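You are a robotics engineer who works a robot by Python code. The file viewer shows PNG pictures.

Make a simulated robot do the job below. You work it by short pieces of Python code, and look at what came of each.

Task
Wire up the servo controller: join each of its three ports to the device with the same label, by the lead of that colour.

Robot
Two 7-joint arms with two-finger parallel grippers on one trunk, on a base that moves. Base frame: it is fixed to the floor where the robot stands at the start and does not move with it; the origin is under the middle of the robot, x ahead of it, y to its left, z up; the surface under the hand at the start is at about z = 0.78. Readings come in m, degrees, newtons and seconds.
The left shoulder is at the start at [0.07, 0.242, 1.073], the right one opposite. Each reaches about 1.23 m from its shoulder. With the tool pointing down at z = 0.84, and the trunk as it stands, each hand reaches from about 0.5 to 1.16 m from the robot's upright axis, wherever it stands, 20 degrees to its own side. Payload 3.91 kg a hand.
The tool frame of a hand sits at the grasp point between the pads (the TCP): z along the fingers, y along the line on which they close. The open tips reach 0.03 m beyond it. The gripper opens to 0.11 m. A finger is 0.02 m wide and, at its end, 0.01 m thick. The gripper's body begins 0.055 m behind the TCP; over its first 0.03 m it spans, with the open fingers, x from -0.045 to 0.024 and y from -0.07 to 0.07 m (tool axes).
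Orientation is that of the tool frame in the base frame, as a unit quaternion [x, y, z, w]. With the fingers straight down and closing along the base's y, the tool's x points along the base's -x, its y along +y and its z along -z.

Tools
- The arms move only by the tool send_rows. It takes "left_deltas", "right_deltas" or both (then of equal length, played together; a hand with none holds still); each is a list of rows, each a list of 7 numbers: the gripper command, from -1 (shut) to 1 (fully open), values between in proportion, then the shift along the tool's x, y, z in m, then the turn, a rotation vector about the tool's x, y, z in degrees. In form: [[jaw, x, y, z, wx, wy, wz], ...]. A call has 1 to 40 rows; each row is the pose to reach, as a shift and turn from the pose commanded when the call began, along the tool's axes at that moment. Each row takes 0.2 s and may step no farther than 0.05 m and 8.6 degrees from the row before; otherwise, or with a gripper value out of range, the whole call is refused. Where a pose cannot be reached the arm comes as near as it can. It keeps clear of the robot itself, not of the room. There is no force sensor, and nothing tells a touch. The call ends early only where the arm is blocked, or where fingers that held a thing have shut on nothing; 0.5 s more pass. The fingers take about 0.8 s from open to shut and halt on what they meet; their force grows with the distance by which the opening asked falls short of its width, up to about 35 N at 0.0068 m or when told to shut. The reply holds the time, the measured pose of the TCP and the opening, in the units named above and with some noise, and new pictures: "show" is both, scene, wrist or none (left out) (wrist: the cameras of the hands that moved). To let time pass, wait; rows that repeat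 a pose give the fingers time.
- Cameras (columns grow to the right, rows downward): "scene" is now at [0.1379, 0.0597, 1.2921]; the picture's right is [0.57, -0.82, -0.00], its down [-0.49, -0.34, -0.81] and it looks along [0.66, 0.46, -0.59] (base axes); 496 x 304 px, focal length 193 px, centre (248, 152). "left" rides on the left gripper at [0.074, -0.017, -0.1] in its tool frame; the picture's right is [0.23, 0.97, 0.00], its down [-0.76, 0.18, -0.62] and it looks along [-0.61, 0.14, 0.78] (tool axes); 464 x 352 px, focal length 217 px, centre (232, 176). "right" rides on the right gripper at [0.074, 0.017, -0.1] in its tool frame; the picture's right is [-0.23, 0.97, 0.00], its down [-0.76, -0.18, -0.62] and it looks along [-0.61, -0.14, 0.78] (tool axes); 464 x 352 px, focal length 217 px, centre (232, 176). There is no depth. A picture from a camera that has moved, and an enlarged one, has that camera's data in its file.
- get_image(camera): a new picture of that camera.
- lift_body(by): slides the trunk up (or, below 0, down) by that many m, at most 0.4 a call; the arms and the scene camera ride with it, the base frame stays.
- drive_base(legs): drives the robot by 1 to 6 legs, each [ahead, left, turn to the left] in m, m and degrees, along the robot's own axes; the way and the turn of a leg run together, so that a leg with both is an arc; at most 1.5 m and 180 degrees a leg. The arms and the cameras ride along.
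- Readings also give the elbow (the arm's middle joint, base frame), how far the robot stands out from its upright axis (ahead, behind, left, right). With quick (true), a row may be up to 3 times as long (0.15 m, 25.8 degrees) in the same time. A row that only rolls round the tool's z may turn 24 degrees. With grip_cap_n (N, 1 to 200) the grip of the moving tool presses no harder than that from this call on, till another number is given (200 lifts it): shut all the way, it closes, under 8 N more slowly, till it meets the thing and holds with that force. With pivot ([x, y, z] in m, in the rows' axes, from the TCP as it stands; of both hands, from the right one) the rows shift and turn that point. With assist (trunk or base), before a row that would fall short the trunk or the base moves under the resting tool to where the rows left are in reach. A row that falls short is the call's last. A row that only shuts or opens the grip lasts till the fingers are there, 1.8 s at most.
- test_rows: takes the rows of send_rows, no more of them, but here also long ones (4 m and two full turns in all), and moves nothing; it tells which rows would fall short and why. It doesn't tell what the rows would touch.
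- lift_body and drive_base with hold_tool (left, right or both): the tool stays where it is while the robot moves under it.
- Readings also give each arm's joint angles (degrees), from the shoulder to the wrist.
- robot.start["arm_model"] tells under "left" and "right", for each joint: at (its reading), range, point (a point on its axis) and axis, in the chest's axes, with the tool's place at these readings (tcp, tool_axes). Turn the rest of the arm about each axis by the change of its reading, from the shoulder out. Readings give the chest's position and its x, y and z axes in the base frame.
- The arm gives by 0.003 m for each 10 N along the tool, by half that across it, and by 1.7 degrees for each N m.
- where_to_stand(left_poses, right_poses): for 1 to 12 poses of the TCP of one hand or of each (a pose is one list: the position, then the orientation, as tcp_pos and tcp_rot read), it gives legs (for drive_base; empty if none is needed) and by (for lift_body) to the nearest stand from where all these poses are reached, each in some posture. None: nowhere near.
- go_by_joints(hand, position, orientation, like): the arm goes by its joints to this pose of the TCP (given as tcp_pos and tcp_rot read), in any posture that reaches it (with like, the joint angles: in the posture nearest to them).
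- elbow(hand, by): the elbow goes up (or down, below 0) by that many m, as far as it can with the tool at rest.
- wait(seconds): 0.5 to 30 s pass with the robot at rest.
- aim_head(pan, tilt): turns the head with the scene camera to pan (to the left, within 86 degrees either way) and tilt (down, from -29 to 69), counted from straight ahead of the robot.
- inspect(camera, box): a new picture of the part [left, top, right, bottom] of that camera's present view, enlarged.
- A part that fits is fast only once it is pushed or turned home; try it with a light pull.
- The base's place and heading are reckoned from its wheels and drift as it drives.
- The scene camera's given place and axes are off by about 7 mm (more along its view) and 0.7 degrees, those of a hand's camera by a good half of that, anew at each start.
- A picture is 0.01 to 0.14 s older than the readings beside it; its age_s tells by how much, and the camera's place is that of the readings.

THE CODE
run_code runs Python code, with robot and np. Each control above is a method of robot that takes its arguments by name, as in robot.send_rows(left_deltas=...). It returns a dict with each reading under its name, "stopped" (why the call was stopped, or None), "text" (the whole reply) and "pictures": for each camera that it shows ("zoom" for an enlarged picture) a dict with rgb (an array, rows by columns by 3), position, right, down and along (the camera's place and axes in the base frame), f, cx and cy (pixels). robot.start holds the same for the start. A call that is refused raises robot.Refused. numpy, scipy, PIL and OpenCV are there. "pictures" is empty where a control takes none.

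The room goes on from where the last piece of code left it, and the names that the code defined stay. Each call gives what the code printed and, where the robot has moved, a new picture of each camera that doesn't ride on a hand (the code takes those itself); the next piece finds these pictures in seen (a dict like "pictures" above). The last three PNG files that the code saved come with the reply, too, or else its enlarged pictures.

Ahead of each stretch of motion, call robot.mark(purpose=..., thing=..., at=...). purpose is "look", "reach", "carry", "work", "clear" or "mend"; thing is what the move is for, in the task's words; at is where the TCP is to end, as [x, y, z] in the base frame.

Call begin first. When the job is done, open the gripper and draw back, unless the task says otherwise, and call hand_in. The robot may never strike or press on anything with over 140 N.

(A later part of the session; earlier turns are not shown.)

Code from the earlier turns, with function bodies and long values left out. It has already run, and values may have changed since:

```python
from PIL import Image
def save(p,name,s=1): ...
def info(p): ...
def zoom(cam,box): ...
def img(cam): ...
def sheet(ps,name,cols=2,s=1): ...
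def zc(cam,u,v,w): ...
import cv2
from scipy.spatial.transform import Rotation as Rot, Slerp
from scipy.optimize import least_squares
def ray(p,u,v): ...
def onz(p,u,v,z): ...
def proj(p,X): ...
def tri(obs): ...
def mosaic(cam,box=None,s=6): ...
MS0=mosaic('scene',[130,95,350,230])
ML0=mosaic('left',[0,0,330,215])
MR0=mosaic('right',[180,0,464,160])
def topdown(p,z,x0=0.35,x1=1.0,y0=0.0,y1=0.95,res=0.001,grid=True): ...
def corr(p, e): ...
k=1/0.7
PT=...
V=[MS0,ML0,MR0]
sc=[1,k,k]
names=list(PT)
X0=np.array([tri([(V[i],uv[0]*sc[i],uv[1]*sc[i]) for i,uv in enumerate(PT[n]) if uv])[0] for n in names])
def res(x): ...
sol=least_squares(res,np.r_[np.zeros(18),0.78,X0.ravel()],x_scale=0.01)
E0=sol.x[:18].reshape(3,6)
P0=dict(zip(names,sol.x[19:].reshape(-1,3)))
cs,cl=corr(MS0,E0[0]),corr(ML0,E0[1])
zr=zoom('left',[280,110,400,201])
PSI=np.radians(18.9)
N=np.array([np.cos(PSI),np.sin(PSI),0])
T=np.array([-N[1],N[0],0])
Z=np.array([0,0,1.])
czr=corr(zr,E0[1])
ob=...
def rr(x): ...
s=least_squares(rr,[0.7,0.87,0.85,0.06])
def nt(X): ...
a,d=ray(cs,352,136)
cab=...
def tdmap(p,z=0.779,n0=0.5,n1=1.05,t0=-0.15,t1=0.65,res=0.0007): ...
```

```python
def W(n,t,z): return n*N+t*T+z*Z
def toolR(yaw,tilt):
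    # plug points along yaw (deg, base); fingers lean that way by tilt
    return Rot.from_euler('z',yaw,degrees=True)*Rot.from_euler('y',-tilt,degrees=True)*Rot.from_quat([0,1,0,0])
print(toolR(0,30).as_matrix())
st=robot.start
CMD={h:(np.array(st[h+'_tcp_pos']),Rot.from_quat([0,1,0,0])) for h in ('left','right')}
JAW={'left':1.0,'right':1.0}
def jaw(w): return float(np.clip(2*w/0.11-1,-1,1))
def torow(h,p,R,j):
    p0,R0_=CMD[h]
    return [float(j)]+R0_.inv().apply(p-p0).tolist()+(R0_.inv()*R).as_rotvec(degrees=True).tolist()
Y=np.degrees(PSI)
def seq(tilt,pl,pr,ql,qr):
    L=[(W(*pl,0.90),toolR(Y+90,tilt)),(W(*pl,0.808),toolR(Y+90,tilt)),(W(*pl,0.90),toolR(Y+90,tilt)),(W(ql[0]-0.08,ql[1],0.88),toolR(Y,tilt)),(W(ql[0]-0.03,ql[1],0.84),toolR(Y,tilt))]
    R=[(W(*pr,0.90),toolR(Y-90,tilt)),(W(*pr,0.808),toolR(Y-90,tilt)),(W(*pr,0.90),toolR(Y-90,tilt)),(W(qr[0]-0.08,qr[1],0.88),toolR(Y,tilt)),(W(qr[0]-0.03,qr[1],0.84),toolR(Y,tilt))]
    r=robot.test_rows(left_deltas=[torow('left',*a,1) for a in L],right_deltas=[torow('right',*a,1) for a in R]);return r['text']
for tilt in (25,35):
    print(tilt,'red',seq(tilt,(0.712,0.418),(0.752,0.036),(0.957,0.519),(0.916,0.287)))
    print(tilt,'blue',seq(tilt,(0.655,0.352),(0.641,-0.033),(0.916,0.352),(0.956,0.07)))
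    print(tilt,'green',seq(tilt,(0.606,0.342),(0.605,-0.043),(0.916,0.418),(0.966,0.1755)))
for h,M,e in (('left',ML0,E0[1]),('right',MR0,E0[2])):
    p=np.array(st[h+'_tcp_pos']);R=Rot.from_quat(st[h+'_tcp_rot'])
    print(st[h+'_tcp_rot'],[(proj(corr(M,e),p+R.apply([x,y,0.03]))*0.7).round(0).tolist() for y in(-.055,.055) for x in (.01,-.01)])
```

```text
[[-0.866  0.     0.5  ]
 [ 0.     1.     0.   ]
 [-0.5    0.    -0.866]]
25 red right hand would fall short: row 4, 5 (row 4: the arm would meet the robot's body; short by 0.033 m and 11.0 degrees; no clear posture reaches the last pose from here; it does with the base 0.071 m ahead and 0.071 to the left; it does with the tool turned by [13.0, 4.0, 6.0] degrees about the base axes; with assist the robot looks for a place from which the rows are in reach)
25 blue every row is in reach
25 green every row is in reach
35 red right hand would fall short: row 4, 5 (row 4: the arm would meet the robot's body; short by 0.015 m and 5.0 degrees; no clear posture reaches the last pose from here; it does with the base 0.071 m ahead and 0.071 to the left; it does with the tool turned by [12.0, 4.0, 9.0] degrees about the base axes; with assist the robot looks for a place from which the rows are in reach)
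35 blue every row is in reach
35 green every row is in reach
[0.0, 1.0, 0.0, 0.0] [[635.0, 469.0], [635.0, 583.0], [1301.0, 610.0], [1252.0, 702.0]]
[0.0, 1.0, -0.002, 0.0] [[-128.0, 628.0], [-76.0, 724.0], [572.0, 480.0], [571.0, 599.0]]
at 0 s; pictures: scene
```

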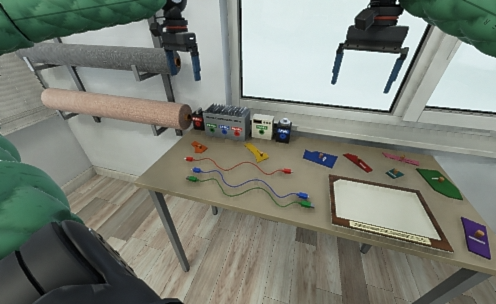

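```python
def seq2(tilt,pl,pr,ql,qr,sh):
    w=lambda n,t,z:np.array([n,t-sh,z])
    L=[(w(*pl,0.90),toolR(90,tilt)),(w(*pl,0.808),toolR(90,tilt)),(w(*pl,0.90),toolR(90,tilt)),(w(ql[0]-0.15,ql[1],0.98),toolR(0,tilt)),(w(ql[0]-0.08,ql[1],0.88),toolR(0,tilt)),(w(ql[0]-0.0,ql[1],0.84),toolR(0,tilt))]
    R=[(w(*pr,0.90),toolR(-90,tilt)),(w(*pr,0.808),toolR(-90,tilt)),(w(*pr,0.90),toolR(-90,tilt)),(w(qr[0]-0.15,qr[1],0.98),toolR(0,tilt)),(w(qr[0]-0.08,qr[1],0.88),toolR(0,tilt)),(w(qr[0]-0.0,qr[1],0.84),toolR(0,tilt))]
    r=robot.test_rows(left_deltas=[torow('left',*a,1) for a in L],right_deltas=[torow('right',*a,1) for a in R]);return r['text']
for sh in (0,0.1,0.2):
    tilt=35
    print(sh,'red',seq2(tilt,(0.712,0.418),(0.752,0.036),(0.957,0.519),(0.916,0.287),sh))
    print(sh,'blue',seq2(tilt,(0.655,0.352),(0.641,-0.033),(0.916,0.352),(0.956,0.07),sh))
    print(sh,'green',seq2(tilt,(0.606,0.342),(0.605,-0.043),(0.916,0.418),(0.966,0.1755),sh))
FT=[zc('left',140,126,58),zc('left',304,162,58),zc('right',143,168,58),zc('right',318,132,58)]
sheet(FT,'z1.png',s=1.4)
PZ=[zc('scene',189,159,24),zc('scene',288,171,24),zc('scene',192,179,24),zc('scene',308,204,24),zc('left',37,77,36),zc('right',308,34,36)]
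sheet(PZ,'z2.png')
```

```text
0 red every row is in reach
0 blue every row is in reach
0 green every row is in reach
0.1 red every row is in reach
0.1 blue every row is in reach
0.1 green every row is in reach
0.2 red left hand would fall short: row 2, 3 (row 2: joint 1, 2 at its end (1 is at the shoulder); short by 0.058 m and 0.0 degrees; another posture of the arm reaches the last pose; with assist the robot looks for a place from which the rows are in reach)
0.2 blue left hand would fall short: row 1, 2, 3, 4, 6 (row 1: joint 1, 2 at its end (1 is at the shoulder); short by 0.022 m and 4.0 degrees; another posture of the arm reaches the last pose; with assist the robot looks for a place from which the rows are in reach)
0.2 green left hand would fall short: row 1, 2, 3, 4 (row 1: joint 1, 2, 7 at its end (1 is at the shoulder); short by 0.02 m and 4.0 degrees; another posture of the arm reaches the last pose; with assist the robot looks for a place from which the rows are in reach)
at 0 s; pictures: scene, z1.png, z2.png
```

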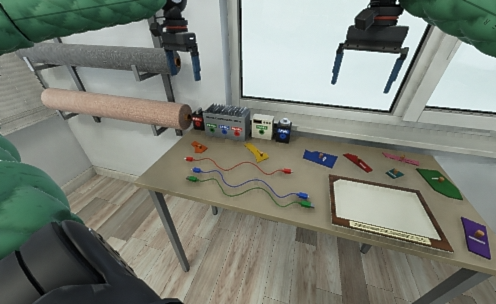

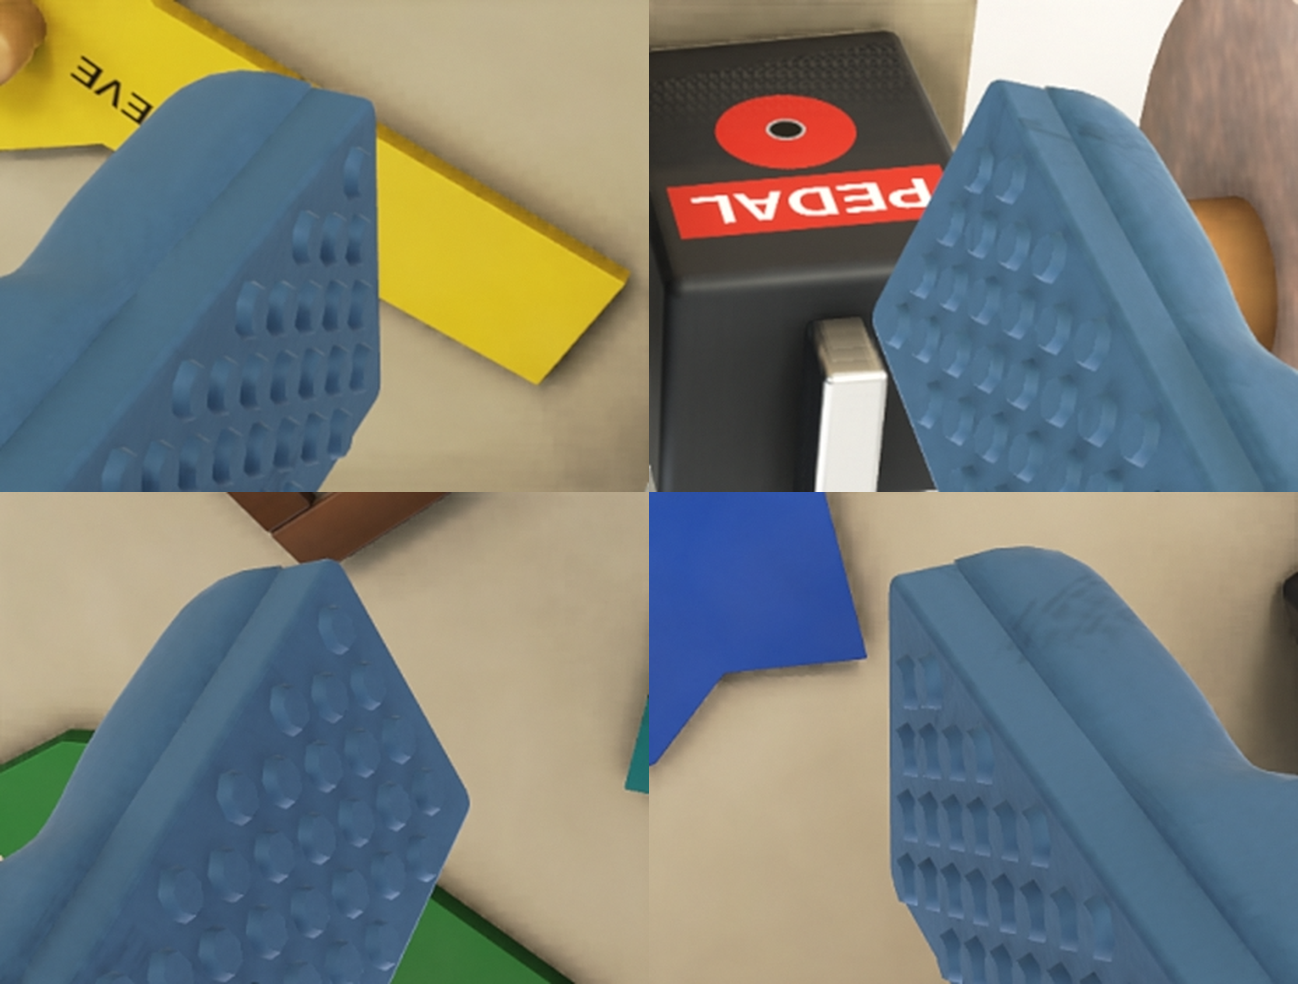

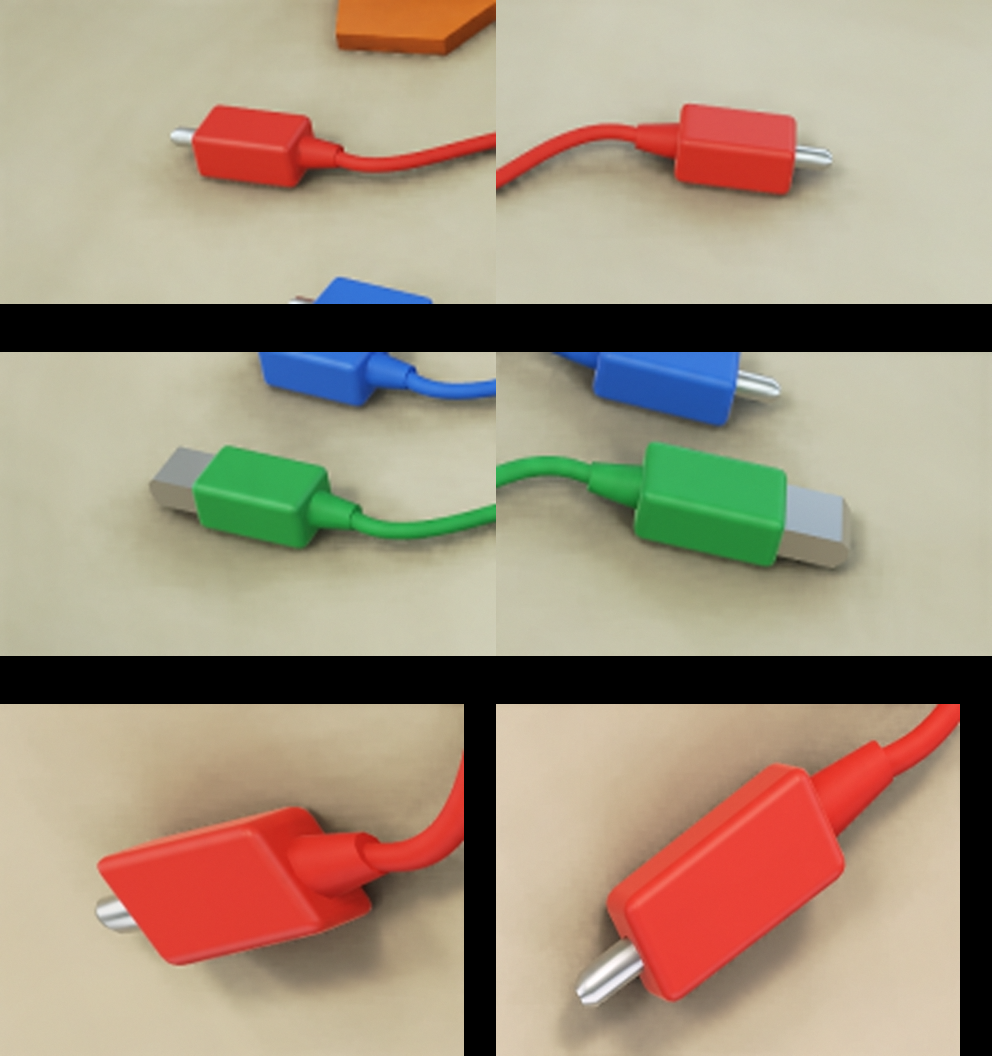

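```python
robot.mark(purpose='look',thing='room beside the left elbow',at=list(st['left_tcp_pos']))
r=robot.aim_head(pan=80,tilt=30);save(r['pictures']['scene'],'z1.png',2);print(r['text'])
print(info(img('left')));print(info(img('right')))
```

```text
time: 1.5
left_tcp_pos: [0.5767, 0.6301, 1.1427]
left_tcp_rot: [0.0, 1.0, -0.001, -0.001]
left_width: 0.11
left_joint angles: [5.1, 107.9, 10.5, 106.9, 111.6, -98.9, 19.4]
left_elbow: [0.0909, 0.7529, 1.2456]
right_tcp_pos: [0.7004, 0.1181, 1.1692]
right_tcp_rot: [0.0, 1.0, -0.002, -0.001]
right_width: 0.1103
right_joint angles: [98.1, 13.5, -67.8, 92.7, -80.6, 113.2, -97.3]
right_elbow: [0.5966, -0.3365, 1.1593]
trunk travel left (down, up): [-0.518, 0.422]
robot x, y, heading: [0.0028, -0.0006, 0.2]
stands out: [0.751, 0.27, 0.85, 0.416]
chest position: [0.0087, 0.0035, 1.0714]
chest axes: [[1.0, 0.0, -0.0081], [0.0, 1.0, -0.0046], [0.0081, 0.0046, 1.0]]
head pan, tilt: [80.0, 29.9]
{'position': [0.5023, 0.6123, 1.2444], 'right': [-0.2269, 0.9739, -0.0013], 'down': [0.763, 0.1786, 0.6212], 'along': [0.6052, 0.14, -0.7836], 'f': 216.8, 'cx': 232.0, 'cy': 176.0, 'age_s': 0.02}
{'position': [0.6278, 0.1366, 1.2691], 'right': [0.2271, 0.9738, -0.0042], 'down': [0.7623, -0.1751, 0.623], 'along': [0.606, -0.1447, -0.7822], 'f': 216.8, 'cx': 232.0, 'cy': 176.0, 'age_s': 0.04}
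at 2 s; pictures: scene, z1.png
```

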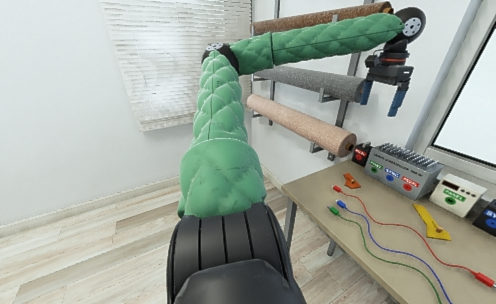

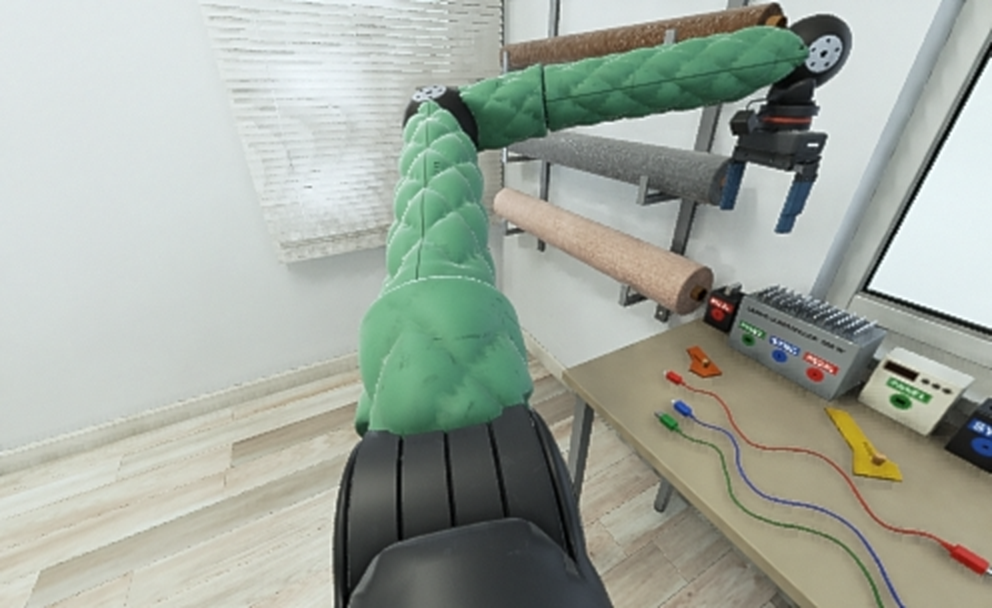

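```python
def boxof(cam,Xs,m=6,p=None):
    p=p or img(cam);uv=proj(p,np.array(Xs));return [uv[:,0].min()-m,uv[:,1].min()-m,uv[:,0].max()+m,uv[:,1].max()+m]
MS0b=mosaic('scene',boxof('scene',[P0[n] for n in ('dR','dB','rl','rr')]+[W(0.6,0.39,0.78)],18))
LOG=[]
def camR(p):
    Rm=np.stack([p['right'],p['down'],p['along']],1);U,_,Vt=np.linalg.svd(Rm);return Rot.from_matrix(U@Vt)
def logit(r):
    global LAST
    LAST=r
    for h in ('left','right'):
        p=img(h);R=Rot.from_quat(r[h+'_tcp_rot'])
        LOG.append((h,R.inv().apply(p['position']-np.array(r[h+'_tcp_pos'])),R.inv()*camR(p)))
logit(r)
robot.mark(purpose='reach',thing='red lead',at=W(0.712,0.418,0.81).tolist())
r=robot.aim_head(pan=14,tilt=34);logit(r)
r=robot.drive_base(legs=[[0,0,18.7]]);logit(r);print(r['text'])
for l in LOG: print(l[0],l[1],l[2].as_rotvec(degrees=True))
save(img('left'),'l.png',1.5);save(img('right'),'r.png',1.5)
```

```text
time: 5.1
left_tcp_pos: [0.3435, 0.7804, 1.143]
left_tcp_rot: [-0.161, 0.987, -0.001, -0.002]
left_width: 0.11
left_joint angles: [5.1, 107.8, 10.5, 106.9, 111.5, -99.0, 19.4]
left_elbow: [-0.1523, 0.7467, 1.2464]
right_tcp_pos: [0.6257, 0.3352, 1.169]
right_tcp_rot: [-0.161, 0.987, -0.002, -0.001]
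right_width: 0.1103
right_joint angles: [98.1, 13.4, -67.8, 92.7, -80.6, 113.2, -97.3]
right_elbow: [0.6707, -0.1266, 1.1626]
trunk travel left (down, up): [-0.518, 0.422]
robot x, y, heading: [0.0024, -0.0014, 18.6]
stands out: [0.751, 0.27, 0.851, 0.415]
chest position: [0.0069, 0.0094, 1.0713]
chest axes: [[0.9482, 0.3175, -0.0079], [-0.3176, 0.9482, -0.005], [0.0059, 0.0072, 1.0]]
head pan, tilt: [14.1, 34.0]
left [ 0.0746 -0.018  -0.1015] [-32.5058 -25.7868  73.7856]
right [ 0.0728  0.0181 -0.0998] [-27.4463 -34.5684  98.738 ]
left [ 0.0747 -0.018  -0.1015] [-32.505  -25.7945  73.7852]
right [ 0.0728  0.018  -0.0999] [-27.4491 -34.5718  98.7318]
left [ 0.0735 -0.0187 -0.1003] [-32.5841 -25.9763  73.7313]
right [ 0.0729  0.0169 -0.1005] [-27.5676 -34.6428  98.6745]
at 5 s; pictures: scene, l.png, r.png
```

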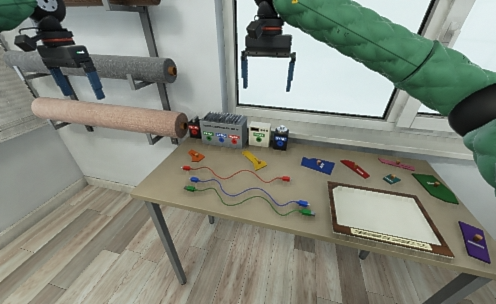

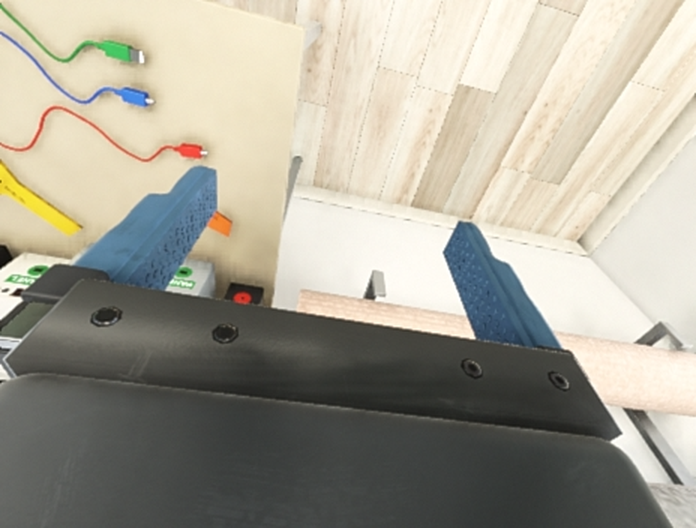

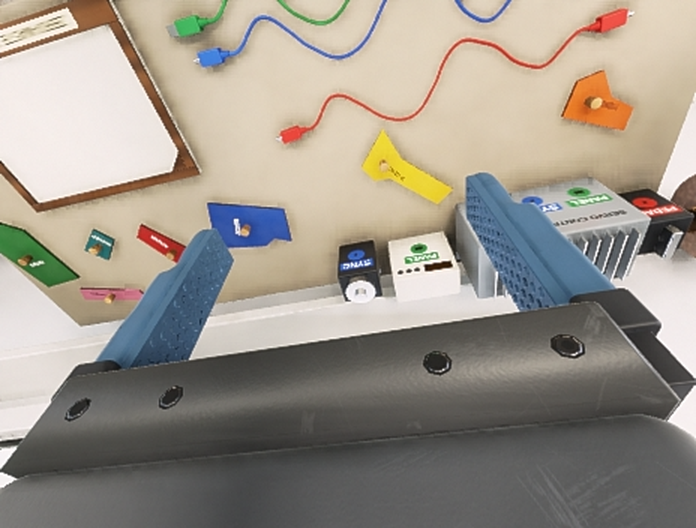

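```python
logit(r)
for l in LOG[-2:]: print(l[0],l[1],l[2].as_rotvec(degrees=True))
print(robot.get_image(camera='left').keys())
print(info(r['pictures']['scene']));print(info(img('scene')))
MS1=mosaic('scene',[175,105,345,220]);ML1=mosaic('left',[0,0,190,210]);MR1=mosaic('right',[105,0,464,205])
save(MS1,'z1.png');save(ML1,'z2.png',0.7);save(MR1,'z3.png',0.7)
```

```text
left [ 0.0735 -0.0187 -0.1003] [-32.5841 -25.9763  73.7313]
right [ 0.0729  0.0169 -0.1005] [-27.5676 -34.6428  98.6745]
dict_keys(['stopped', 'text', 'taken', 'pictures'])
{'position': [0.1355, 0.0766, 1.2952], 'right': [0.5388, -0.8424, 0.0029], 'down': [-0.4756, -0.3071, -0.8243], 'along': [0.6953, 0.4427, -0.5661], 'f': 193.4, 'cx': 248.0, 'cy': 152.0, 'age_s': 0.025}
{'position': [0.1355, 0.0766, 1.2952], 'right': [0.5388, -0.8424, 0.0029], 'down': [-0.4756, -0.3071, -0.8243], 'along': [0.6953, 0.4427, -0.5661], 'f': 193.4, 'cx': 248.0, 'cy': 152.0, 'age_s': 0.025}
at 5 s; pictures: z1.png, z2.png, z3.png
```

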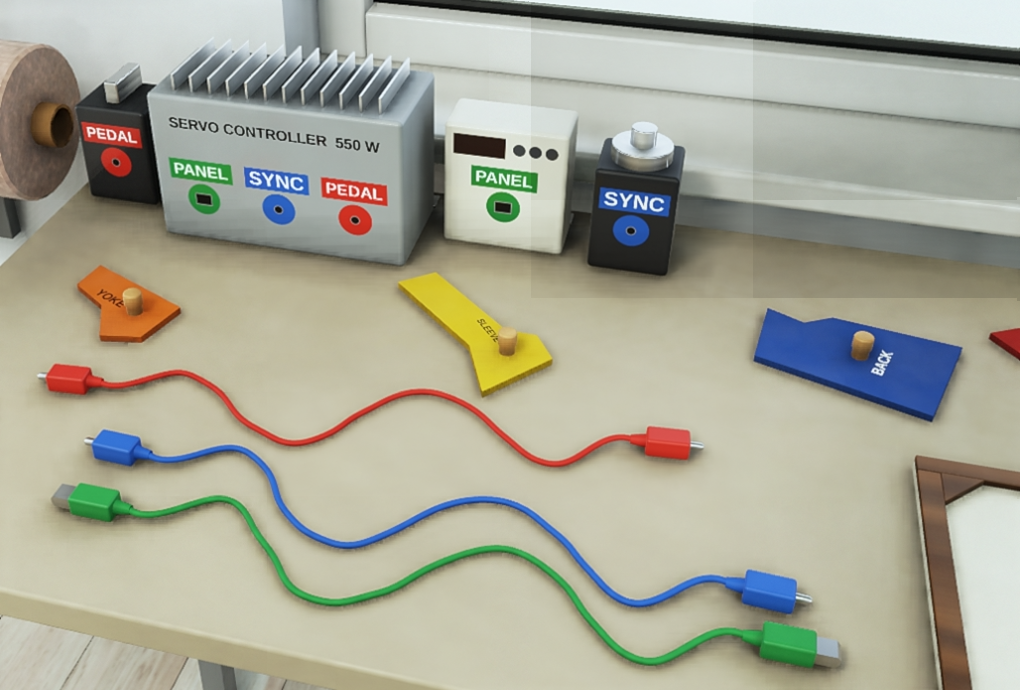

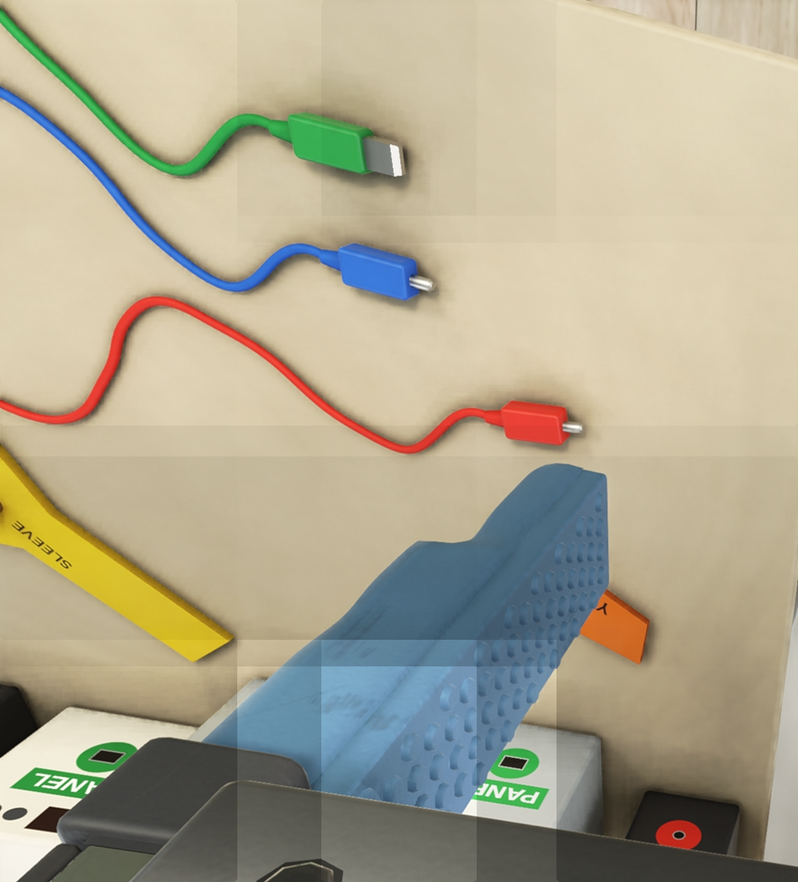

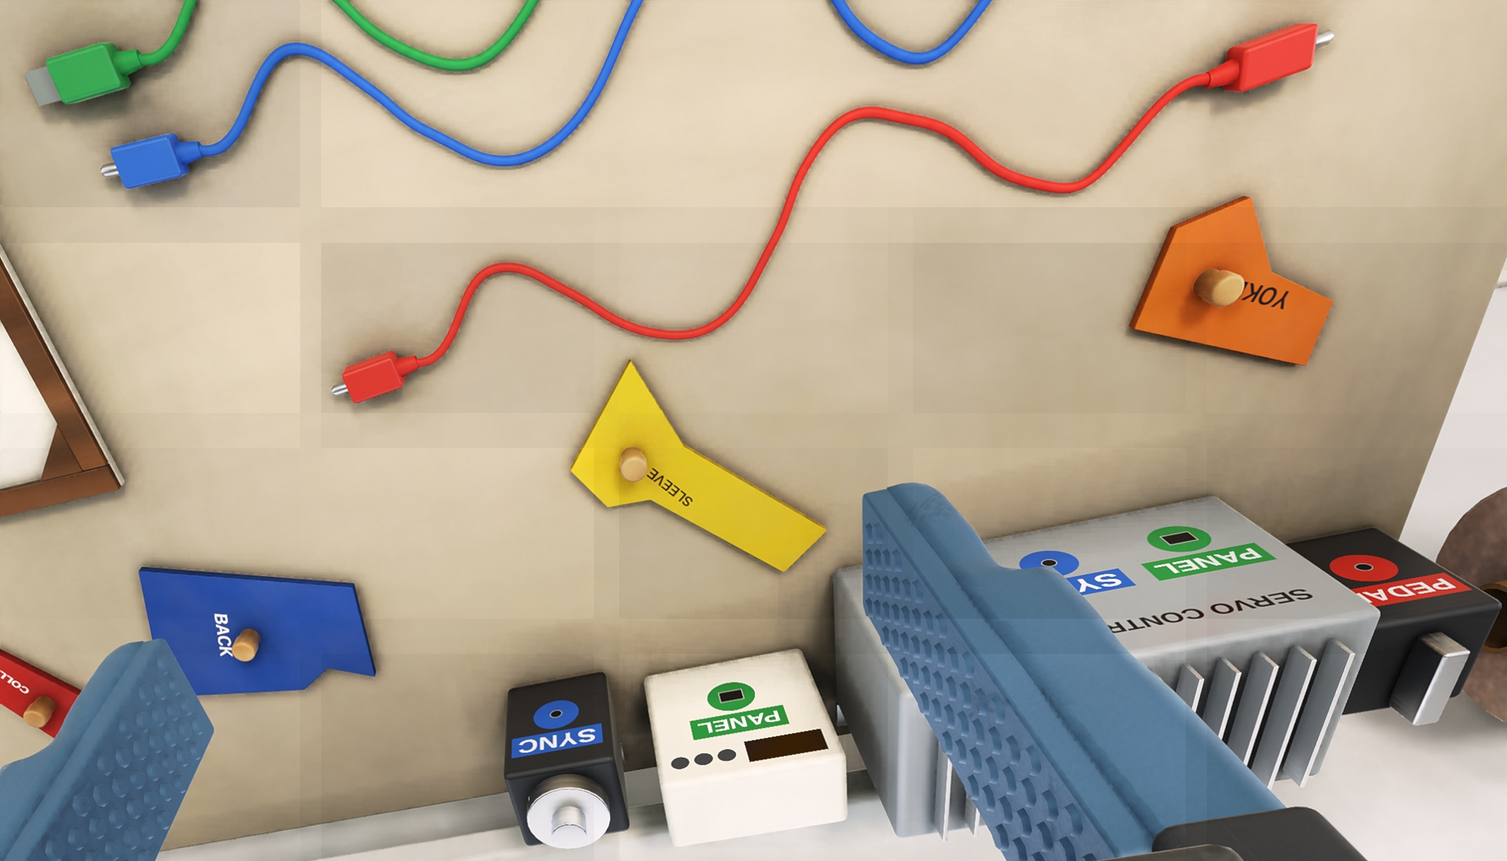

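```python
from scipy.ndimage import map_coordinates, gaussian_filter1d
print(MR1['rgb'][int(378/0.7)-38:int(378/0.7)-22,int(375/0.7)].T)
PAR={};RES={};SC={}
def addpar(n,v,sig=None):
    PAR[n]=np.array(v,float).ravel()
    if sig is not None:
        v0=PAR[n].copy();sg=np.array(sig,float);RES['pr_'+n]=([n],lambda x,v0=v0,sg=sg:(x-v0)/sg,False)
def solve(free=None,it=8,keys=None,cov=False):
    ks=[k for k in (keys or RES) if free is None or any(n in free for n in RES[k][0])]
    used={n for k in ks for n in RES[k][0]}
    fr=[n for n in (free or PAR) if n in used];off={};m=0
    for n in fr: off[n]=m;m+=len(PAR[n])
    for i in range(it):
        H=np.zeros((m,m));g=np.zeros(m)
        for k in ks:
            ns,f,rob=RES[k];xs=[PAR[n] for n in ns];r0=f(*xs)
            w=1/np.sqrt(1+(r0/rob)**2) if rob else np.ones(len(r0))
            J=[];ix=[]
            for a,n in enumerate(ns):
                if n not in off: continue
                for j in range(len(xs[a])):
                    y=list(xs);y[a]=xs[a].copy();y[a][j]+=1e-6;J.append((f(*y)-r0)/1e-6*w);ix.append(off[n]+j)
            J=np.array(J);H[np.ix_(ix,ix)]+=J@J.T;g[ix]+=J@(r0*w)
        d=-np.linalg.solve(H+np.eye(m)*10,g)
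        for n in fr: PAR[n]=PAR[n]+d[off[n]:off[n]+len(PAR[n])]
        if np.abs(d).max()<1e-5: break
    sd=np.sqrt(np.diag(np.linalg.inv(H+np.eye(m)*10)))
    for n in fr: SC[n]=sd[off[n]:off[n]+len(PAR[n])]
def rv(v): return cv2.Rodrigues(np.asarray(v,float))[0]
def Rz(a): c,s=np.cos(a),np.sin(a);return np.array([[c,-s,0],[s,c,0],[0,0,1]])
VW={}
for c,i in (('scene',0),('left',1),('right',2)):
    s=1 if i==0 else 0.6
    addpar('E_'+c,np.zeros(6),np.r_[np.array([.004,.004,.007])*s,np.radians([.5*s]*3)]);PAR['E_'+c]=E0[i].copy()
addpar('ep0',[0,0,0],[.003,.003,.006]);addpar('ep1',[0,0,0],[1e-6]*3)
def addview(n,p,ep='ep1'):
    p['R0']=camR(p).as_matrix();p['ep']=ep;p['fl']=p['rgb'].astype(np.float32);VW[n]=p
    addpar('v_'+n,np.zeros(6),[.0006]*3+[np.radians(.13)]*3)
def vp(n): return ['E_'+VW[n]['cam'],'v_'+n,VW[n]['ep']]
def campose(n,E=None,v=None,ep=None):
    if E is None: E,v,ep=[PAR[a] for a in vp(n)]
    p=VW[n];e=E+v;Q=Rz(ep[2])
    return Q@(p['position']+p['R0']@e[:3])+[ep[0],ep[1],0],Q@p['R0']@rv(e[3:])
def cview(n):
    o,R=campose(n);q=dict(VW[n]);q['position']=o;q['right'],q['down'],q['along']=R.T;return q
def pj(p,Xc): return np.stack([p['cx']+p['f']*Xc[...,0]/Xc[...,2],p['cy']+p['f']*Xc[...,1]/Xc[...,2]],-1)
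def addpt(n,name,uv,sig=1.2):
    def f(E,v,ep,X,n=n,uv=np.array(uv)):
        o,R=campose(n,E,v,ep);return (pj(VW[n],(X-o)@R)-uv)/sig
    RES['pt_%s_%s'%(n,name)]=(vp(n)+[name],f,2.5)
for n,p,e in (('S0',MS0,'ep0'),('L0',ML0,'ep0'),('R0',MR0,'ep0'),('S0b',MS0b,'ep0'),('S1',MS1,'ep1'),('L1',ML1,'ep1'),('R1',MR1,'ep1')): addview(n,p,e)
addpar('zp',[0.7816])
for n in names:
    addpar(n,P0[n])
    for vn,uv,s in zip(('S0','L0','R0'),PT[n],sc):
        if uv: addpt(vn,n,np.array(uv)*s)
    if n[0] in 'ybo': RES['fl_'+n]=([n,'zp'],lambda X,z:(X[2:]-z)/0.0002,False)
for vn,s,d in (('S1',1,{'cG':(204,199),'cB':(278.5,209.5),'cR':(355,220),'dR':(116,162),'dG':(503,207.5),'dB':(630.5,230.5),'y2':(552,358),'y5':(398,283),'b2':(768,308),'b4':(962,348),'o3':(180.5,309),'rr':(704,446),'rl':(37.5,376)}),
 ('L1',k,{'cG':(514,763),'dR':(679,835),'dG':(107,757),'y4':(195,662),'y5':(233,640),'o1':(646,622),'o2':(639,663),'rl':(582,428.5)}),
 ('R1',k,{'cG':(1179,538.5),'cB':(1048.5,563),'dR':(1364,567),'dG':(731,695.5),'dB':(556,714),'y1':(630.5,362),'y2':(570.5,470),'y3':(607,507),'y4':(784,572),'y5':(826.5,529.5),'o1':(1333,299),'o2':(1305,366),'o3':(1135,329),'o5':(1251,196.5),'b2':(373,676),'b1':(352,587),'rl':(1333,36),'rr':(332,391)})):
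    for n,uv in d.items(): addpt(vn,n,np.array(uv)*s)
# nominal mounts (camera in the tool frame)
def orth(M): U,_,Vt=np.linalg.svd(M);return U@Vt
mL=Rot.concatenate([l[2] for l in LOG if l[0]=='left']).mean().as_matrix();mR=Rot.concatenate([l[2] for l in LOG if l[0]=='right']).mean().as_matrix()
Fy=np.diag([1,-1,1.]);Fx=np.diag([-1,1,1.]);print(mL,Fy@mR@Fx)
mL=orth((mL+Fy@mR@Fx)/2)
MNT={'left':(np.array([0.0736,-0.0173,-0.1003]),mL),'right':(np.array([0.0736,0.0173,-0.1003]),Fy@mL@Fx)}
def mount(h,E=None):
    E=PAR['E_'+h] if E is None else E
    return MNT[h][0]+MNT[h][1]@E[:3],MNT[h][1]@rv(E[3:])
addpar('tip',[0.0095,0.03,0],[.001,.0004,.0004])
for i,(h,y,pts) in enumerate([('left',-1,[(375,100),(381,393)]),('left',1,[(998-649,77),(871-649,318)]),('right',-1,[(332,558-492),(471,804-492)]),('right',1,[(890-649,577-492),(891-649,882-492)])]):
    def f(E,tp,h=h,y=y,uv=np.array(pts)/1.4,p=FT[i]):
        o,R=mount(h,E);X=np.array([[x*tp[0],y*(0.055+tp[2]),tp[1]] for x in (1,-1)]);return (pj(p,(X-o)@R)-uv).ravel()/2.5
    RES['tip%d'%i]=(['E_'+h,'tip'],f,False)
solve()
def rep(ns):
    for n in ns: print(n,PAR[n]*1000,'+-',np.round(SC.get(n,0)*1000,2))
rep(['E_scene','E_left','E_right','ep0','zp','tip']+['v_'+n for n in VW])
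def rms(pre):
    return {k:(round(float(np.sqrt(np.mean(r**2))),2),len(r)) for k in RES if k.startswith(pre) for r in [RES[k][1](*[PAR[n] for n in RES[k][0]])]}
print(rms('tip'),{a:b for a,b in rms('pt_').items() if b[0]>1.2})
```

```text
[[146 142 140 135 128 139 155 176 192 205 208 209 211 219 215 216]
 [124 121 120 115 109 114 110  96  79  74  73  74  76  78  67  60]
 [100  97  97  92  87  91  87  75  60  57  57  57  58  60  50  45]]
[[ 0.2269 -0.7608 -0.6081]
 [ 0.9739  0.1776  0.1411]
 [ 0.0006 -0.6243  0.7812]] [[ 0.2267 -0.7605 -0.6085]
 [ 0.974   0.1773  0.1413]
 [ 0.0004 -0.6247  0.7809]]
E_scene [ 0.3208 -2.612   3.6792 10.1671 -5.6322 -6.9186] +- [2.16 2.4  1.43 3.23 2.82 2.05]
E_left [ 3.6256  0.1304 -1.5473 -2.7326  2.0838  0.7957] +- [0.34 0.54 1.08 3.   1.92 1.45]
E_right [ 3.2294 -3.1905  4.1466  4.4156  3.67   -4.6205] +- [0.37 0.52 1.04 3.06 2.16 1.44]
ep0 [-0.0785 -0.9487 -3.6803] +- [1.19 1.34 1.79]
zp [784.0135] +- [1.72]
tip [ 9.6542 29.9425  0.046 ] +- [0.11 0.39 0.37]
v_S0 [ 0.0106 -0.043   0.0318  0.4348 -0.1852 -0.3166] +- [0.58 0.58 0.57 1.67 1.72 1.78]
v_L0 [-0.0321  0.1243 -0.0127 -0.7798  1.0827  0.1253] +- [0.57 0.56 0.53 1.81 1.72 1.61]
v_R0 [-0.0799  0.0285 -0.2456  0.0855  0.3729  0.7986] +- [0.57 0.57 0.55 1.85 1.81 1.58]
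v_S0b [0. 0. 0. 0. 0. 0.] +- [0.6  0.6  0.6  2.27 2.27 2.27]
v_S1 [-0.0034 -0.0158 -0.0048  0.2525 -0.1955 -0.1511] +- [0.59 0.58 0.57 1.67 1.72 1.78]
v_L1 [ 0.0838  0.1415 -0.0647 -0.1434 -0.9944 -0.3132] +- [0.58 0.57 0.57 1.83 1.72 1.66]
v_R1 [-0.0729 -0.3093  0.3514  0.8966 -0.4627 -1.538 ] +- [0.57 0.55 0.51 1.78 1.79 1.58]
{'tip0': (0.32, 4), 'tip1': (0.28, 4), 'tip2': (0.08, 4), 'tip3': (0.16, 4)} {'pt_L0_b1': (2.67, 2), 'pt_L1_y5': (2.18, 2)}
at 5 s; pictures: none, as the robot has not moved
```

```python
del RES['pt_L0_b1'],RES['pt_L1_y5']
def colness(v,c):
    R_,G_,B_=v[...,0],v[...,1],v[...,2]
    if c=='R': return R_-G_
    if c=='G': return G_-(R_+B_)/2
    if c=='B': return B_-G_
def iscol(v,c):
    R_,G_,B_=v[...,0]+1,v[...,1]+1,v[...,2]+1
    if c=='R': return (R_>1.75*G_)&(R_>1.75*B_)&(G_<B_*1.5+8)&(R_>50)
    if c=='G': return (G_>1.3*R_)&(G_>1.25*B_)&(G_>35)
    if c=='B': return (B_>1.5*G_)&(B_>1.9*R_)&(B_>50)
def samp(p,uv): return np.stack([map_coordinates(p['fl'][...,c],[uv[...,1]-.5,uv[...,0]-.5],order=1,mode='constant',cval=np.nan) for c in range(3)],-1)
def isfinger(v): return (v[...,2]>1.3*v[...,0])&(v[...,2]>1.08*v[...,1])
def findedge(p,uv,nr,c,rng,nofinger=True):
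    s=np.arange(-rng-5,rng+5.01,0.25);v=samp(p,uv[:,None]+nr[:,None]*s[None,:,None]);out=[];ok=[]
    for i in range(len(uv)):
        if np.isnan(v[i]).any(): continue
        cn=colness(v[i],c);g=-gaussian_filter1d(cn,2.5,order=1);m=iscol(v[i],c)
        best=None
        for j in range(18,len(s)-18):
            if g[j]>=g[j-1] and g[j]>g[j+1] and g[j]>1.2 and m[j-10] and not m[j+10] and not m[j+16]:
                q=g[j]/(1+(s[j]/rng)**2*2)
                if best is None or q>best[0]: best=(q,j)
        if best is None: continue
        j=best[1]
        if nofinger and isfinger(v[i,j+14]): continue
        w=np.clip(g[j-8:j+9]-0.3*g[j],0,None);out.append(uv[i]+nr[i]*(w@s[j-8:j+9]/w.sum()));ok.append(i)
    return np.array(out).reshape(-1,2),np.array(ok,int)
def dirs(p,uv):
    d=np.c_[(uv[:,0]-p['cx'])/p['f'],(uv[:,1]-p['cy'])/p['f'],np.ones(len(uv))];return d/np.linalg.norm(d,axis=1)[:,None]
PORTS=['cG','cB','cR','dR','dG','dB']
addpar('psi',[PSI]);addpar('rd',[0.015])
for n in PORTS: addpar('lab'+n,[0.0275,0.0175,0.0365],[.003]*3)
def portpts(n,X=None,psi=None,rd=None,lab=None):
    if X is None: X,psi,rd,lab=PAR[n],PAR['psi'],PAR['rd'],PAR['lab'+n]
    a=np.linspace(0,2*np.pi,48,endpoint=False);u=np.linspace(-.92,.92,16);w=np.linspace(.12,.88,8);o16=np.ones(16);o8=np.ones(8)
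    q=np.r_[np.c_[np.cos(a),np.sin(a)]*rd[0],np.c_[u*lab[0],o16*lab[1]],np.c_[u*lab[0],o16*lab[2]],np.c_[o8*lab[0],lab[1]+w*(lab[2]-lab[1])],np.c_[-o8*lab[0],lab[1]+w*(lab[2]-lab[1])]]
    nq=np.r_[np.c_[np.cos(a),np.sin(a)],np.c_[0*u,-o16],np.c_[0*u,o16],np.c_[o8,0*w],np.c_[-o8,0*w]]
    B_=np.array([[-np.sin(psi[0]),np.cos(psi[0]),0],[0,0,1]]);return X+q@B_,nq@B_,np.c_[-nq[:,1],nq[:,0]]@B_
OBS={}
def obsport(vn,n,rng=4):
    p=VW[vn];o,R=campose(vn);X,nq,tq=portpts(n);key='ed_%s_%s'%(vn,n);RES.pop(key,None);OBS.pop(key,None)
    if ((X-o)@R)[:,2].min()<0.03: return 0
    P=lambda X:pj(p,(X-o)@R);uv=P(X);t=P(X+tq*1e-4)-uv;nr=np.c_[-t[:,1],t[:,0]];nr/=np.linalg.norm(nr,axis=1)[:,None];nr*=np.sign(((P(X+nq*1e-4)-uv)*nr).sum(1))[:,None]
    e,ok=findedge(p,uv,nr,n[1],rng)
    if len(ok)<14: return 0
    def f(E,v,ep,X,psi,rd,lab,nr=nr[ok]):
        o,R=campose(vn,E,v,ep);return ((pj(p,(portpts(n,X,psi,rd,lab)[0][ok]-o)@R)-e)*nr).sum(1)/0.6
    RES[key]=(vp(vn)+[n,'psi','rd','lab'+n],f,1.0);OBS[key]=e;return len(ok)
SG=np.array([[a,b,c] for a in(-1,1) for b in(-1,1) for c in(-1,1)],float)
def hull(Xc): 
    return cv2.convexHull((Xc[:,:2]/Xc[:,2:]*1000).astype(np.float32),returnPoints=False).ravel()
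def boxres(Xc,r,d,ia,ib):
    # Xc: inner corners in the camera; distance of rays d outside the rounded box, as an angle
    a,b=Xc[ia],Xc[ib];nn=np.cross(a,b);nn/=np.linalg.norm(nn,axis=1)[:,None];nn*=-np.sign(nn@Xc.mean(0))[:,None]
    e=b-a;ep_=e-(e*d).sum(1)[:,None]*d;ap=a-(a*d).sum(1)[:,None]*d
    s=np.clip(-(ap*ep_).sum(1)/(ep_*ep_).sum(1),0,1);q=a+s[:,None]*e;dv=(q*d).sum(1)[:,None]*d-q
    sg=np.where((s>0)&(s<1),np.sign((dv*nn).sum(1)),1)
    return (np.linalg.norm(dv,axis=1)*sg-r)/np.linalg.norm(q,axis=1)
def boxsil(p,Xc,r,step=4):
    hh=hull(Xc);uv=[];nr=[];ia=[];ib=[];ns=[]
    for a,b in zip(hh,np.roll(hh,-1)):
        nn=np.cross(Xc[a],Xc[b]);nn/=np.linalg.norm(nn);nn*=-np.sign(nn@Xc.mean(0));ns.append(nn)
    for i,(a,b) in enumerate(zip(hh,np.roll(hh,-1))):
        L_=np.linalg.norm(pj(p,Xc[a])-pj(p,Xc[b]))
        items=[(Xc[a]+s*(Xc[b]-Xc[a]),ns[i]) for s in np.linspace(0,1,int(np.clip(L_/step,2,30)))]
        m=ns[i]+ns[(i+1)%len(hh)];items.append((Xc[b],m/np.linalg.norm(m)))
        for q,nn in items:
            u=pj(p,q+r*nn);uv.append(u);nr.append(nn[:2]/np.linalg.norm(nn[:2]));ia.append(a);ib.append(b)
    return np.array(uv),np.array(nr),np.array(ia),np.array(ib)
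def plugcorn(x,zt,dm): return np.array([x[0],x[1],zt[0]+dm[2]/2])+(SG*(dm[:3]/2-dm[3]))@Rz(x[2]).T
def dimn(c): return 'dimG' if c=='G' else 'dimR'
def obsplug(vn,n,rng=4,nofinger=True):
    p=VW[vn];o,R=campose(vn);c=n[1];dm=PAR[dimn(c)];Xc=(plugcorn(PAR[n],PAR['zt'],dm)-o)@R;key='pl_%s_%s'%(vn,n);RES.pop(key,None);OBS.pop(key,None)
    if Xc[:,2].min()<0.03: return 0
    uv,nr,ia,ib=boxsil(p,Xc,dm[3]);e,ok=findedge(p,uv,nr,c,rng,nofinger)
    if len(ok)<12: return 0
    d=dirs(p,e)
    def f(E,v,ep,x,zt,dm):
        o,R=campose(vn,E,v,ep);return boxres((plugcorn(x,zt,dm)-o)@R,dm[3],d,ia[ok],ib[ok])*p['f']/0.6
    RES[key]=(vp(vn)+[n,'zt',dimn(c)],f,1.0);OBS[key]=e;return len(ok)
addpar('zt',[0.778]);addpar('dimR',[0.028,0.019,0.015,0.0015],[.004,.004,.004,.0006]);addpar('dimG',[0.028,0.019,0.015,0.0015],[.004,.004,.004,.0006])
c1=cview('S1');PLUGS=['pRl','pBl','pGl','pRr','pBr','pGr']
for n,uv,yaw in zip(PLUGS,[(69,379),(116.5,447),(95,502),(667.5,443),(769.5,591.5),(788,644)],[113.8,105.8,107.8,-66,-74.3,-72.6]):
    addpar(n,np.r_[onz(c1,*uv,0.786)[:2],np.radians(yaw)])
for rng in (8,4,3):
    for vn in VW:
        cnt=[obsport(vn,n,min(rng,5)) for n in PORTS]+[obsplug(vn,n,rng) for n in PLUGS]
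        if rng==3: print(vn,cnt)
    solve(it=5)
rep(['E_scene','E_left','E_right','ep0','zp','zt','psi','rd','dimR','dimG']+['lab'+n for n in PORTS]+PORTS+PLUGS+['v_'+n for n in VW])
print(rms('ed_'),rms('pl_'))
def overlay(vn,n,size=300,margin=25):
    p=VW[vn];o,R=campose(vn)
    if n in PORTS: uv=pj(p,(portpts(n)[0]-o)@R);key='ed_%s_%s'%(vn,n)
    else: dm=PAR[dimn(n[1])];uv=boxsil(p,(plugcorn(PAR[n],PAR['zt'],dm)-o)@R,dm[3])[0];key='pl_%s_%s'%(vn,n)
    return draw(p,uv,OBS.get(key,[]),size,margin)
def draw(p,uv,e,size=300,margin=25):
    c=(uv.min(0)+uv.max(0))/2;w=(uv.max(0)-uv.min(0)).max()+2*margin;s=size/w;t=size/2-c*s
    im=cv2.warpAffine(p['rgb'],np.array([[s,0,t[0]+.5*s-.5],[0,s,t[1]+.5*s-.5]]),(size,size),flags=cv2.INTER_CUBIC)
    for pts,col in ((uv,(255,255,0)),(e,(0,255,255))):
        for q in pts: cv2.circle(im,tuple(np.round((q*s+t-.5)*16).astype(int).tolist()),16,col,-1,cv2.LINE_AA,4)
    return Image.fromarray(im)
sheet([overlay(*a) for a in [('S1','cG'),('S1','dB'),('L0','cR'),('R1','dG'),('S1','pRr'),('L1','pBl'),('R1','pGr'),('L0','pRl')]],'z1.png',4)
```

```text
S0 [88, 88, 90, 84, 89, 85, 27, 29, 29, 29, 32, 36]
L0 [96, 96, 94, 77, 96, 0, 65, 0, 0, 61, 0, 0]
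R0 [0, 0, 0, 0, 96, 94, 0, 0, 0, 63, 0, 0]
S0b [91, 91, 96, 85, 96, 50, 31, 34, 34, 65, 0, 0]
S1 [88, 88, 91, 84, 90, 85, 29, 29, 29, 29, 33, 36]
L1 [66, 0, 0, 41, 70, 0, 54, 61, 59, 0, 0, 0]
R1 [96, 58, 0, 79, 96, 89, 76, 0, 0, 52, 61, 63]
E_scene [ 0.1388 -2.4019  3.9237  8.9357 -6.5079 -6.3373] +- [0.65 0.94 0.89 1.4  1.52 1.42]
E_left [ 3.648   0.8279 -1.1861  2.2206  1.871   1.2792] +- [0.28 0.38 1.03 1.61 1.54 1.29]
E_right [ 3.5585 -2.3673  4.4006 10.2881  1.6928 -5.4753] +- [0.26 0.37 0.99 1.61 1.51 1.28]
ep0 [-0.2048 -0.333  -3.808 ] +- [0.63 0.65 1.19]
zp [783.9606] +- [1.3]
zt [778.8098] +- [1.29]
psi [327.8615] +- [1.28]
rd [13.9926] +- [0.02]
dimR [28.0235 16.0037 13.8358  2.1901] +- [0.07 0.04 0.11 0.09]
dimG [27.9148 15.9011 13.9304  2.2637] +- [0.13 0.07 0.16 0.15]
labcG [26.9463 17.0229 35.1454] +- [0.05 0.07 0.08]
labcB [27.0484 16.9263 35.3044] +- [0.05 0.08 0.09]
labcR [27.0334 16.9984 35.2175] +- [0.05 0.08 0.09]
labdR [27.1209 16.8505 35.2476] +- [0.06 0.08 0.08]
labdG [26.9467 16.9531 34.9786] +- [0.04 0.05 0.07]
labdB [27.1114 16.857  35.3345] +- [0.05 0.07 0.08]
cG [728.7041 690.1518 818.5862] +- [0.89 0.61 1.27]
cB [749.6174 628.6113 818.5662] +- [0.88 0.59 1.27]
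cR [770.5007 567.1265 818.5579] +- [0.87 0.59 1.27]
dR [734.5064 797.5725 818.6001] +- [0.97 0.68 1.27]
dG [853.1125 479.1168 818.645 ] +- [0.92 0.64 1.27]
dB [877.2475 376.5453 818.7357] +- [0.92 0.68 1.27]
pRl [ 530.3828  638.0235 1994.007 ] +- [0.73 0.53 2.91]
pBl [ 498.3332  558.4369 1857.4977] +- [0.68 0.49 4.64]
pGl [ 455.824   533.1395 1888.7916] +- [0.65 0.49 4.28]
pRr [  699.2388   262.7594 -1146.9198] +- [0.76 0.6  2.92]
pBr [  615.3797   163.8461 -1282.8858] +- [0.72 0.62 4.13]
pGr [  585.7112   142.6516 -1250.4574] +- [0.71 0.63 4.17]
v_S0 [ 0.1685 -0.2391  0.1616  0.0786 -0.0447 -0.0565] +- [0.48 0.42 0.43 1.32 1.35 1.33]
v_L0 [-0.0693 -0.1784  0.205   0.2412 -0.253   0.2661] +- [0.47 0.45 0.41 1.53 1.56 1.33]
v_R0 [-0.062   0.1231 -0.1846  0.2615  0.5678 -0.1512] +- [0.49 0.49 0.43 1.54 1.55 1.34]
v_S0b [-0.3113  0.0487  0.075   0.2017  0.0868  0.0078] +- [0.52 0.44 0.49 1.32 1.37 1.34]
v_S1 [ 0.1459  0.1364 -0.2077  0.3238 -0.4821 -0.3796] +- [0.52 0.44 0.47 1.32 1.45 1.38]
v_L1 [-0.1529  0.2628  0.0091  0.2138 -0.4123 -0.4784] +- [0.5  0.48 0.44 1.52 1.53 1.35]
v_R1 [ 0.3007 -0.153   0.045   1.5547 -0.3063 -0.4629] +- [0.47 0.43 0.39 1.55 1.58 1.33]
{'ed_S0_cG': (0.2, 88), 'ed_S0_cB': (0.16, 88), 'ed_S0_cR': (0.16, 90), 'ed_S0_dR': (0.21, 84), 'ed_S0_dG': (0.36, 89), 'ed_S0_dB': (0.4, 85), 'ed_L0_cG': (0.25, 96), 'ed_L0_cB': (0.11, 96), 'ed_L0_cR': (0.1, 94), 'ed_L0_dR': (0.31, 77), 'ed_L0_dG': (0.29, 96), 'ed_R0_dG': (0.15, 96), 'ed_R0_dB': (0.27, 94), 'ed_S0b_cG': (0.19, 91), 'ed_S0b_cB': (0.1, 91), 'ed_S0b_cR': (0.12, 96), 'ed_S0b_dR': (0.13, 85), 'ed_S0b_dG': (0.15, 96), 'ed_S0b_dB': (0.17, 50), 'ed_S1_cG': (0.2, 88), 'ed_S1_cB': (0.16, 88), 'ed_S1_cR': (0.2, 91), 'ed_S1_dR': (0.23, 84), 'ed_S1_dG': (0.32, 90), 'ed_S1_dB': (0.32, 85), 'ed_L1_cG': (0.24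, 66), 'ed_L1_dR': (1.09, 41), 'ed_L1_dG': (0.94, 70), 'ed_R1_cG': (0.15, 96), 'ed_R1_cB': (0.13, 58), 'ed_R1_dR': (0.62, 79), 'ed_R1_dG': (0.2, 96), 'ed_R1_dB': (0.22, 89)} {'pl_S0_pRl': (0.41, 27), 'pl_S0_pBl': (0.26, 29), 'pl_S0_pGl': (0.3, 29), 'pl_S0_pRr': (0.32, 29), 'pl_S0_pBr': (0.2, 32), 'pl_S0_pGr': (0.25, 36), 'pl_L0_pRl': (0.22, 65), 'pl_L0_pRr': (0.2, 61), 'pl_R0_pRr': (0.5, 63), 'pl_S0b_pRl': (0.27, 31), 'pl_S0b_pBl': (0.17, 34), 'pl_S0b_pGl': (0.24, 34), 'pl_S0b_pRr': (0.09, 65), 'pl_S1_pRl': (0.41, 29), 'pl_S1_pBl': (0.25, 29), 'pl_S1_pGl': (0.45, 29), 'pl_S1_pRr': (0.28, 29), 'pl_S1_pBr': (0.14, 33), 'pl_S1_pGr': (0.21, 36), 'pl_L1_pRl': (0.2, 54), 'pl_L1_pBl': (0.29, 61), 'pl_L1_pGl': (0.24, 59), 'pl_R1_pRl': (0.16, 76), 'pl_R1_pRr': (0.14, 52), 'pl_R1_pBr': (0.2, 61), 'pl_R1_pGr': (0.22, 63)}
at 5 s; pictures: z1.png
```

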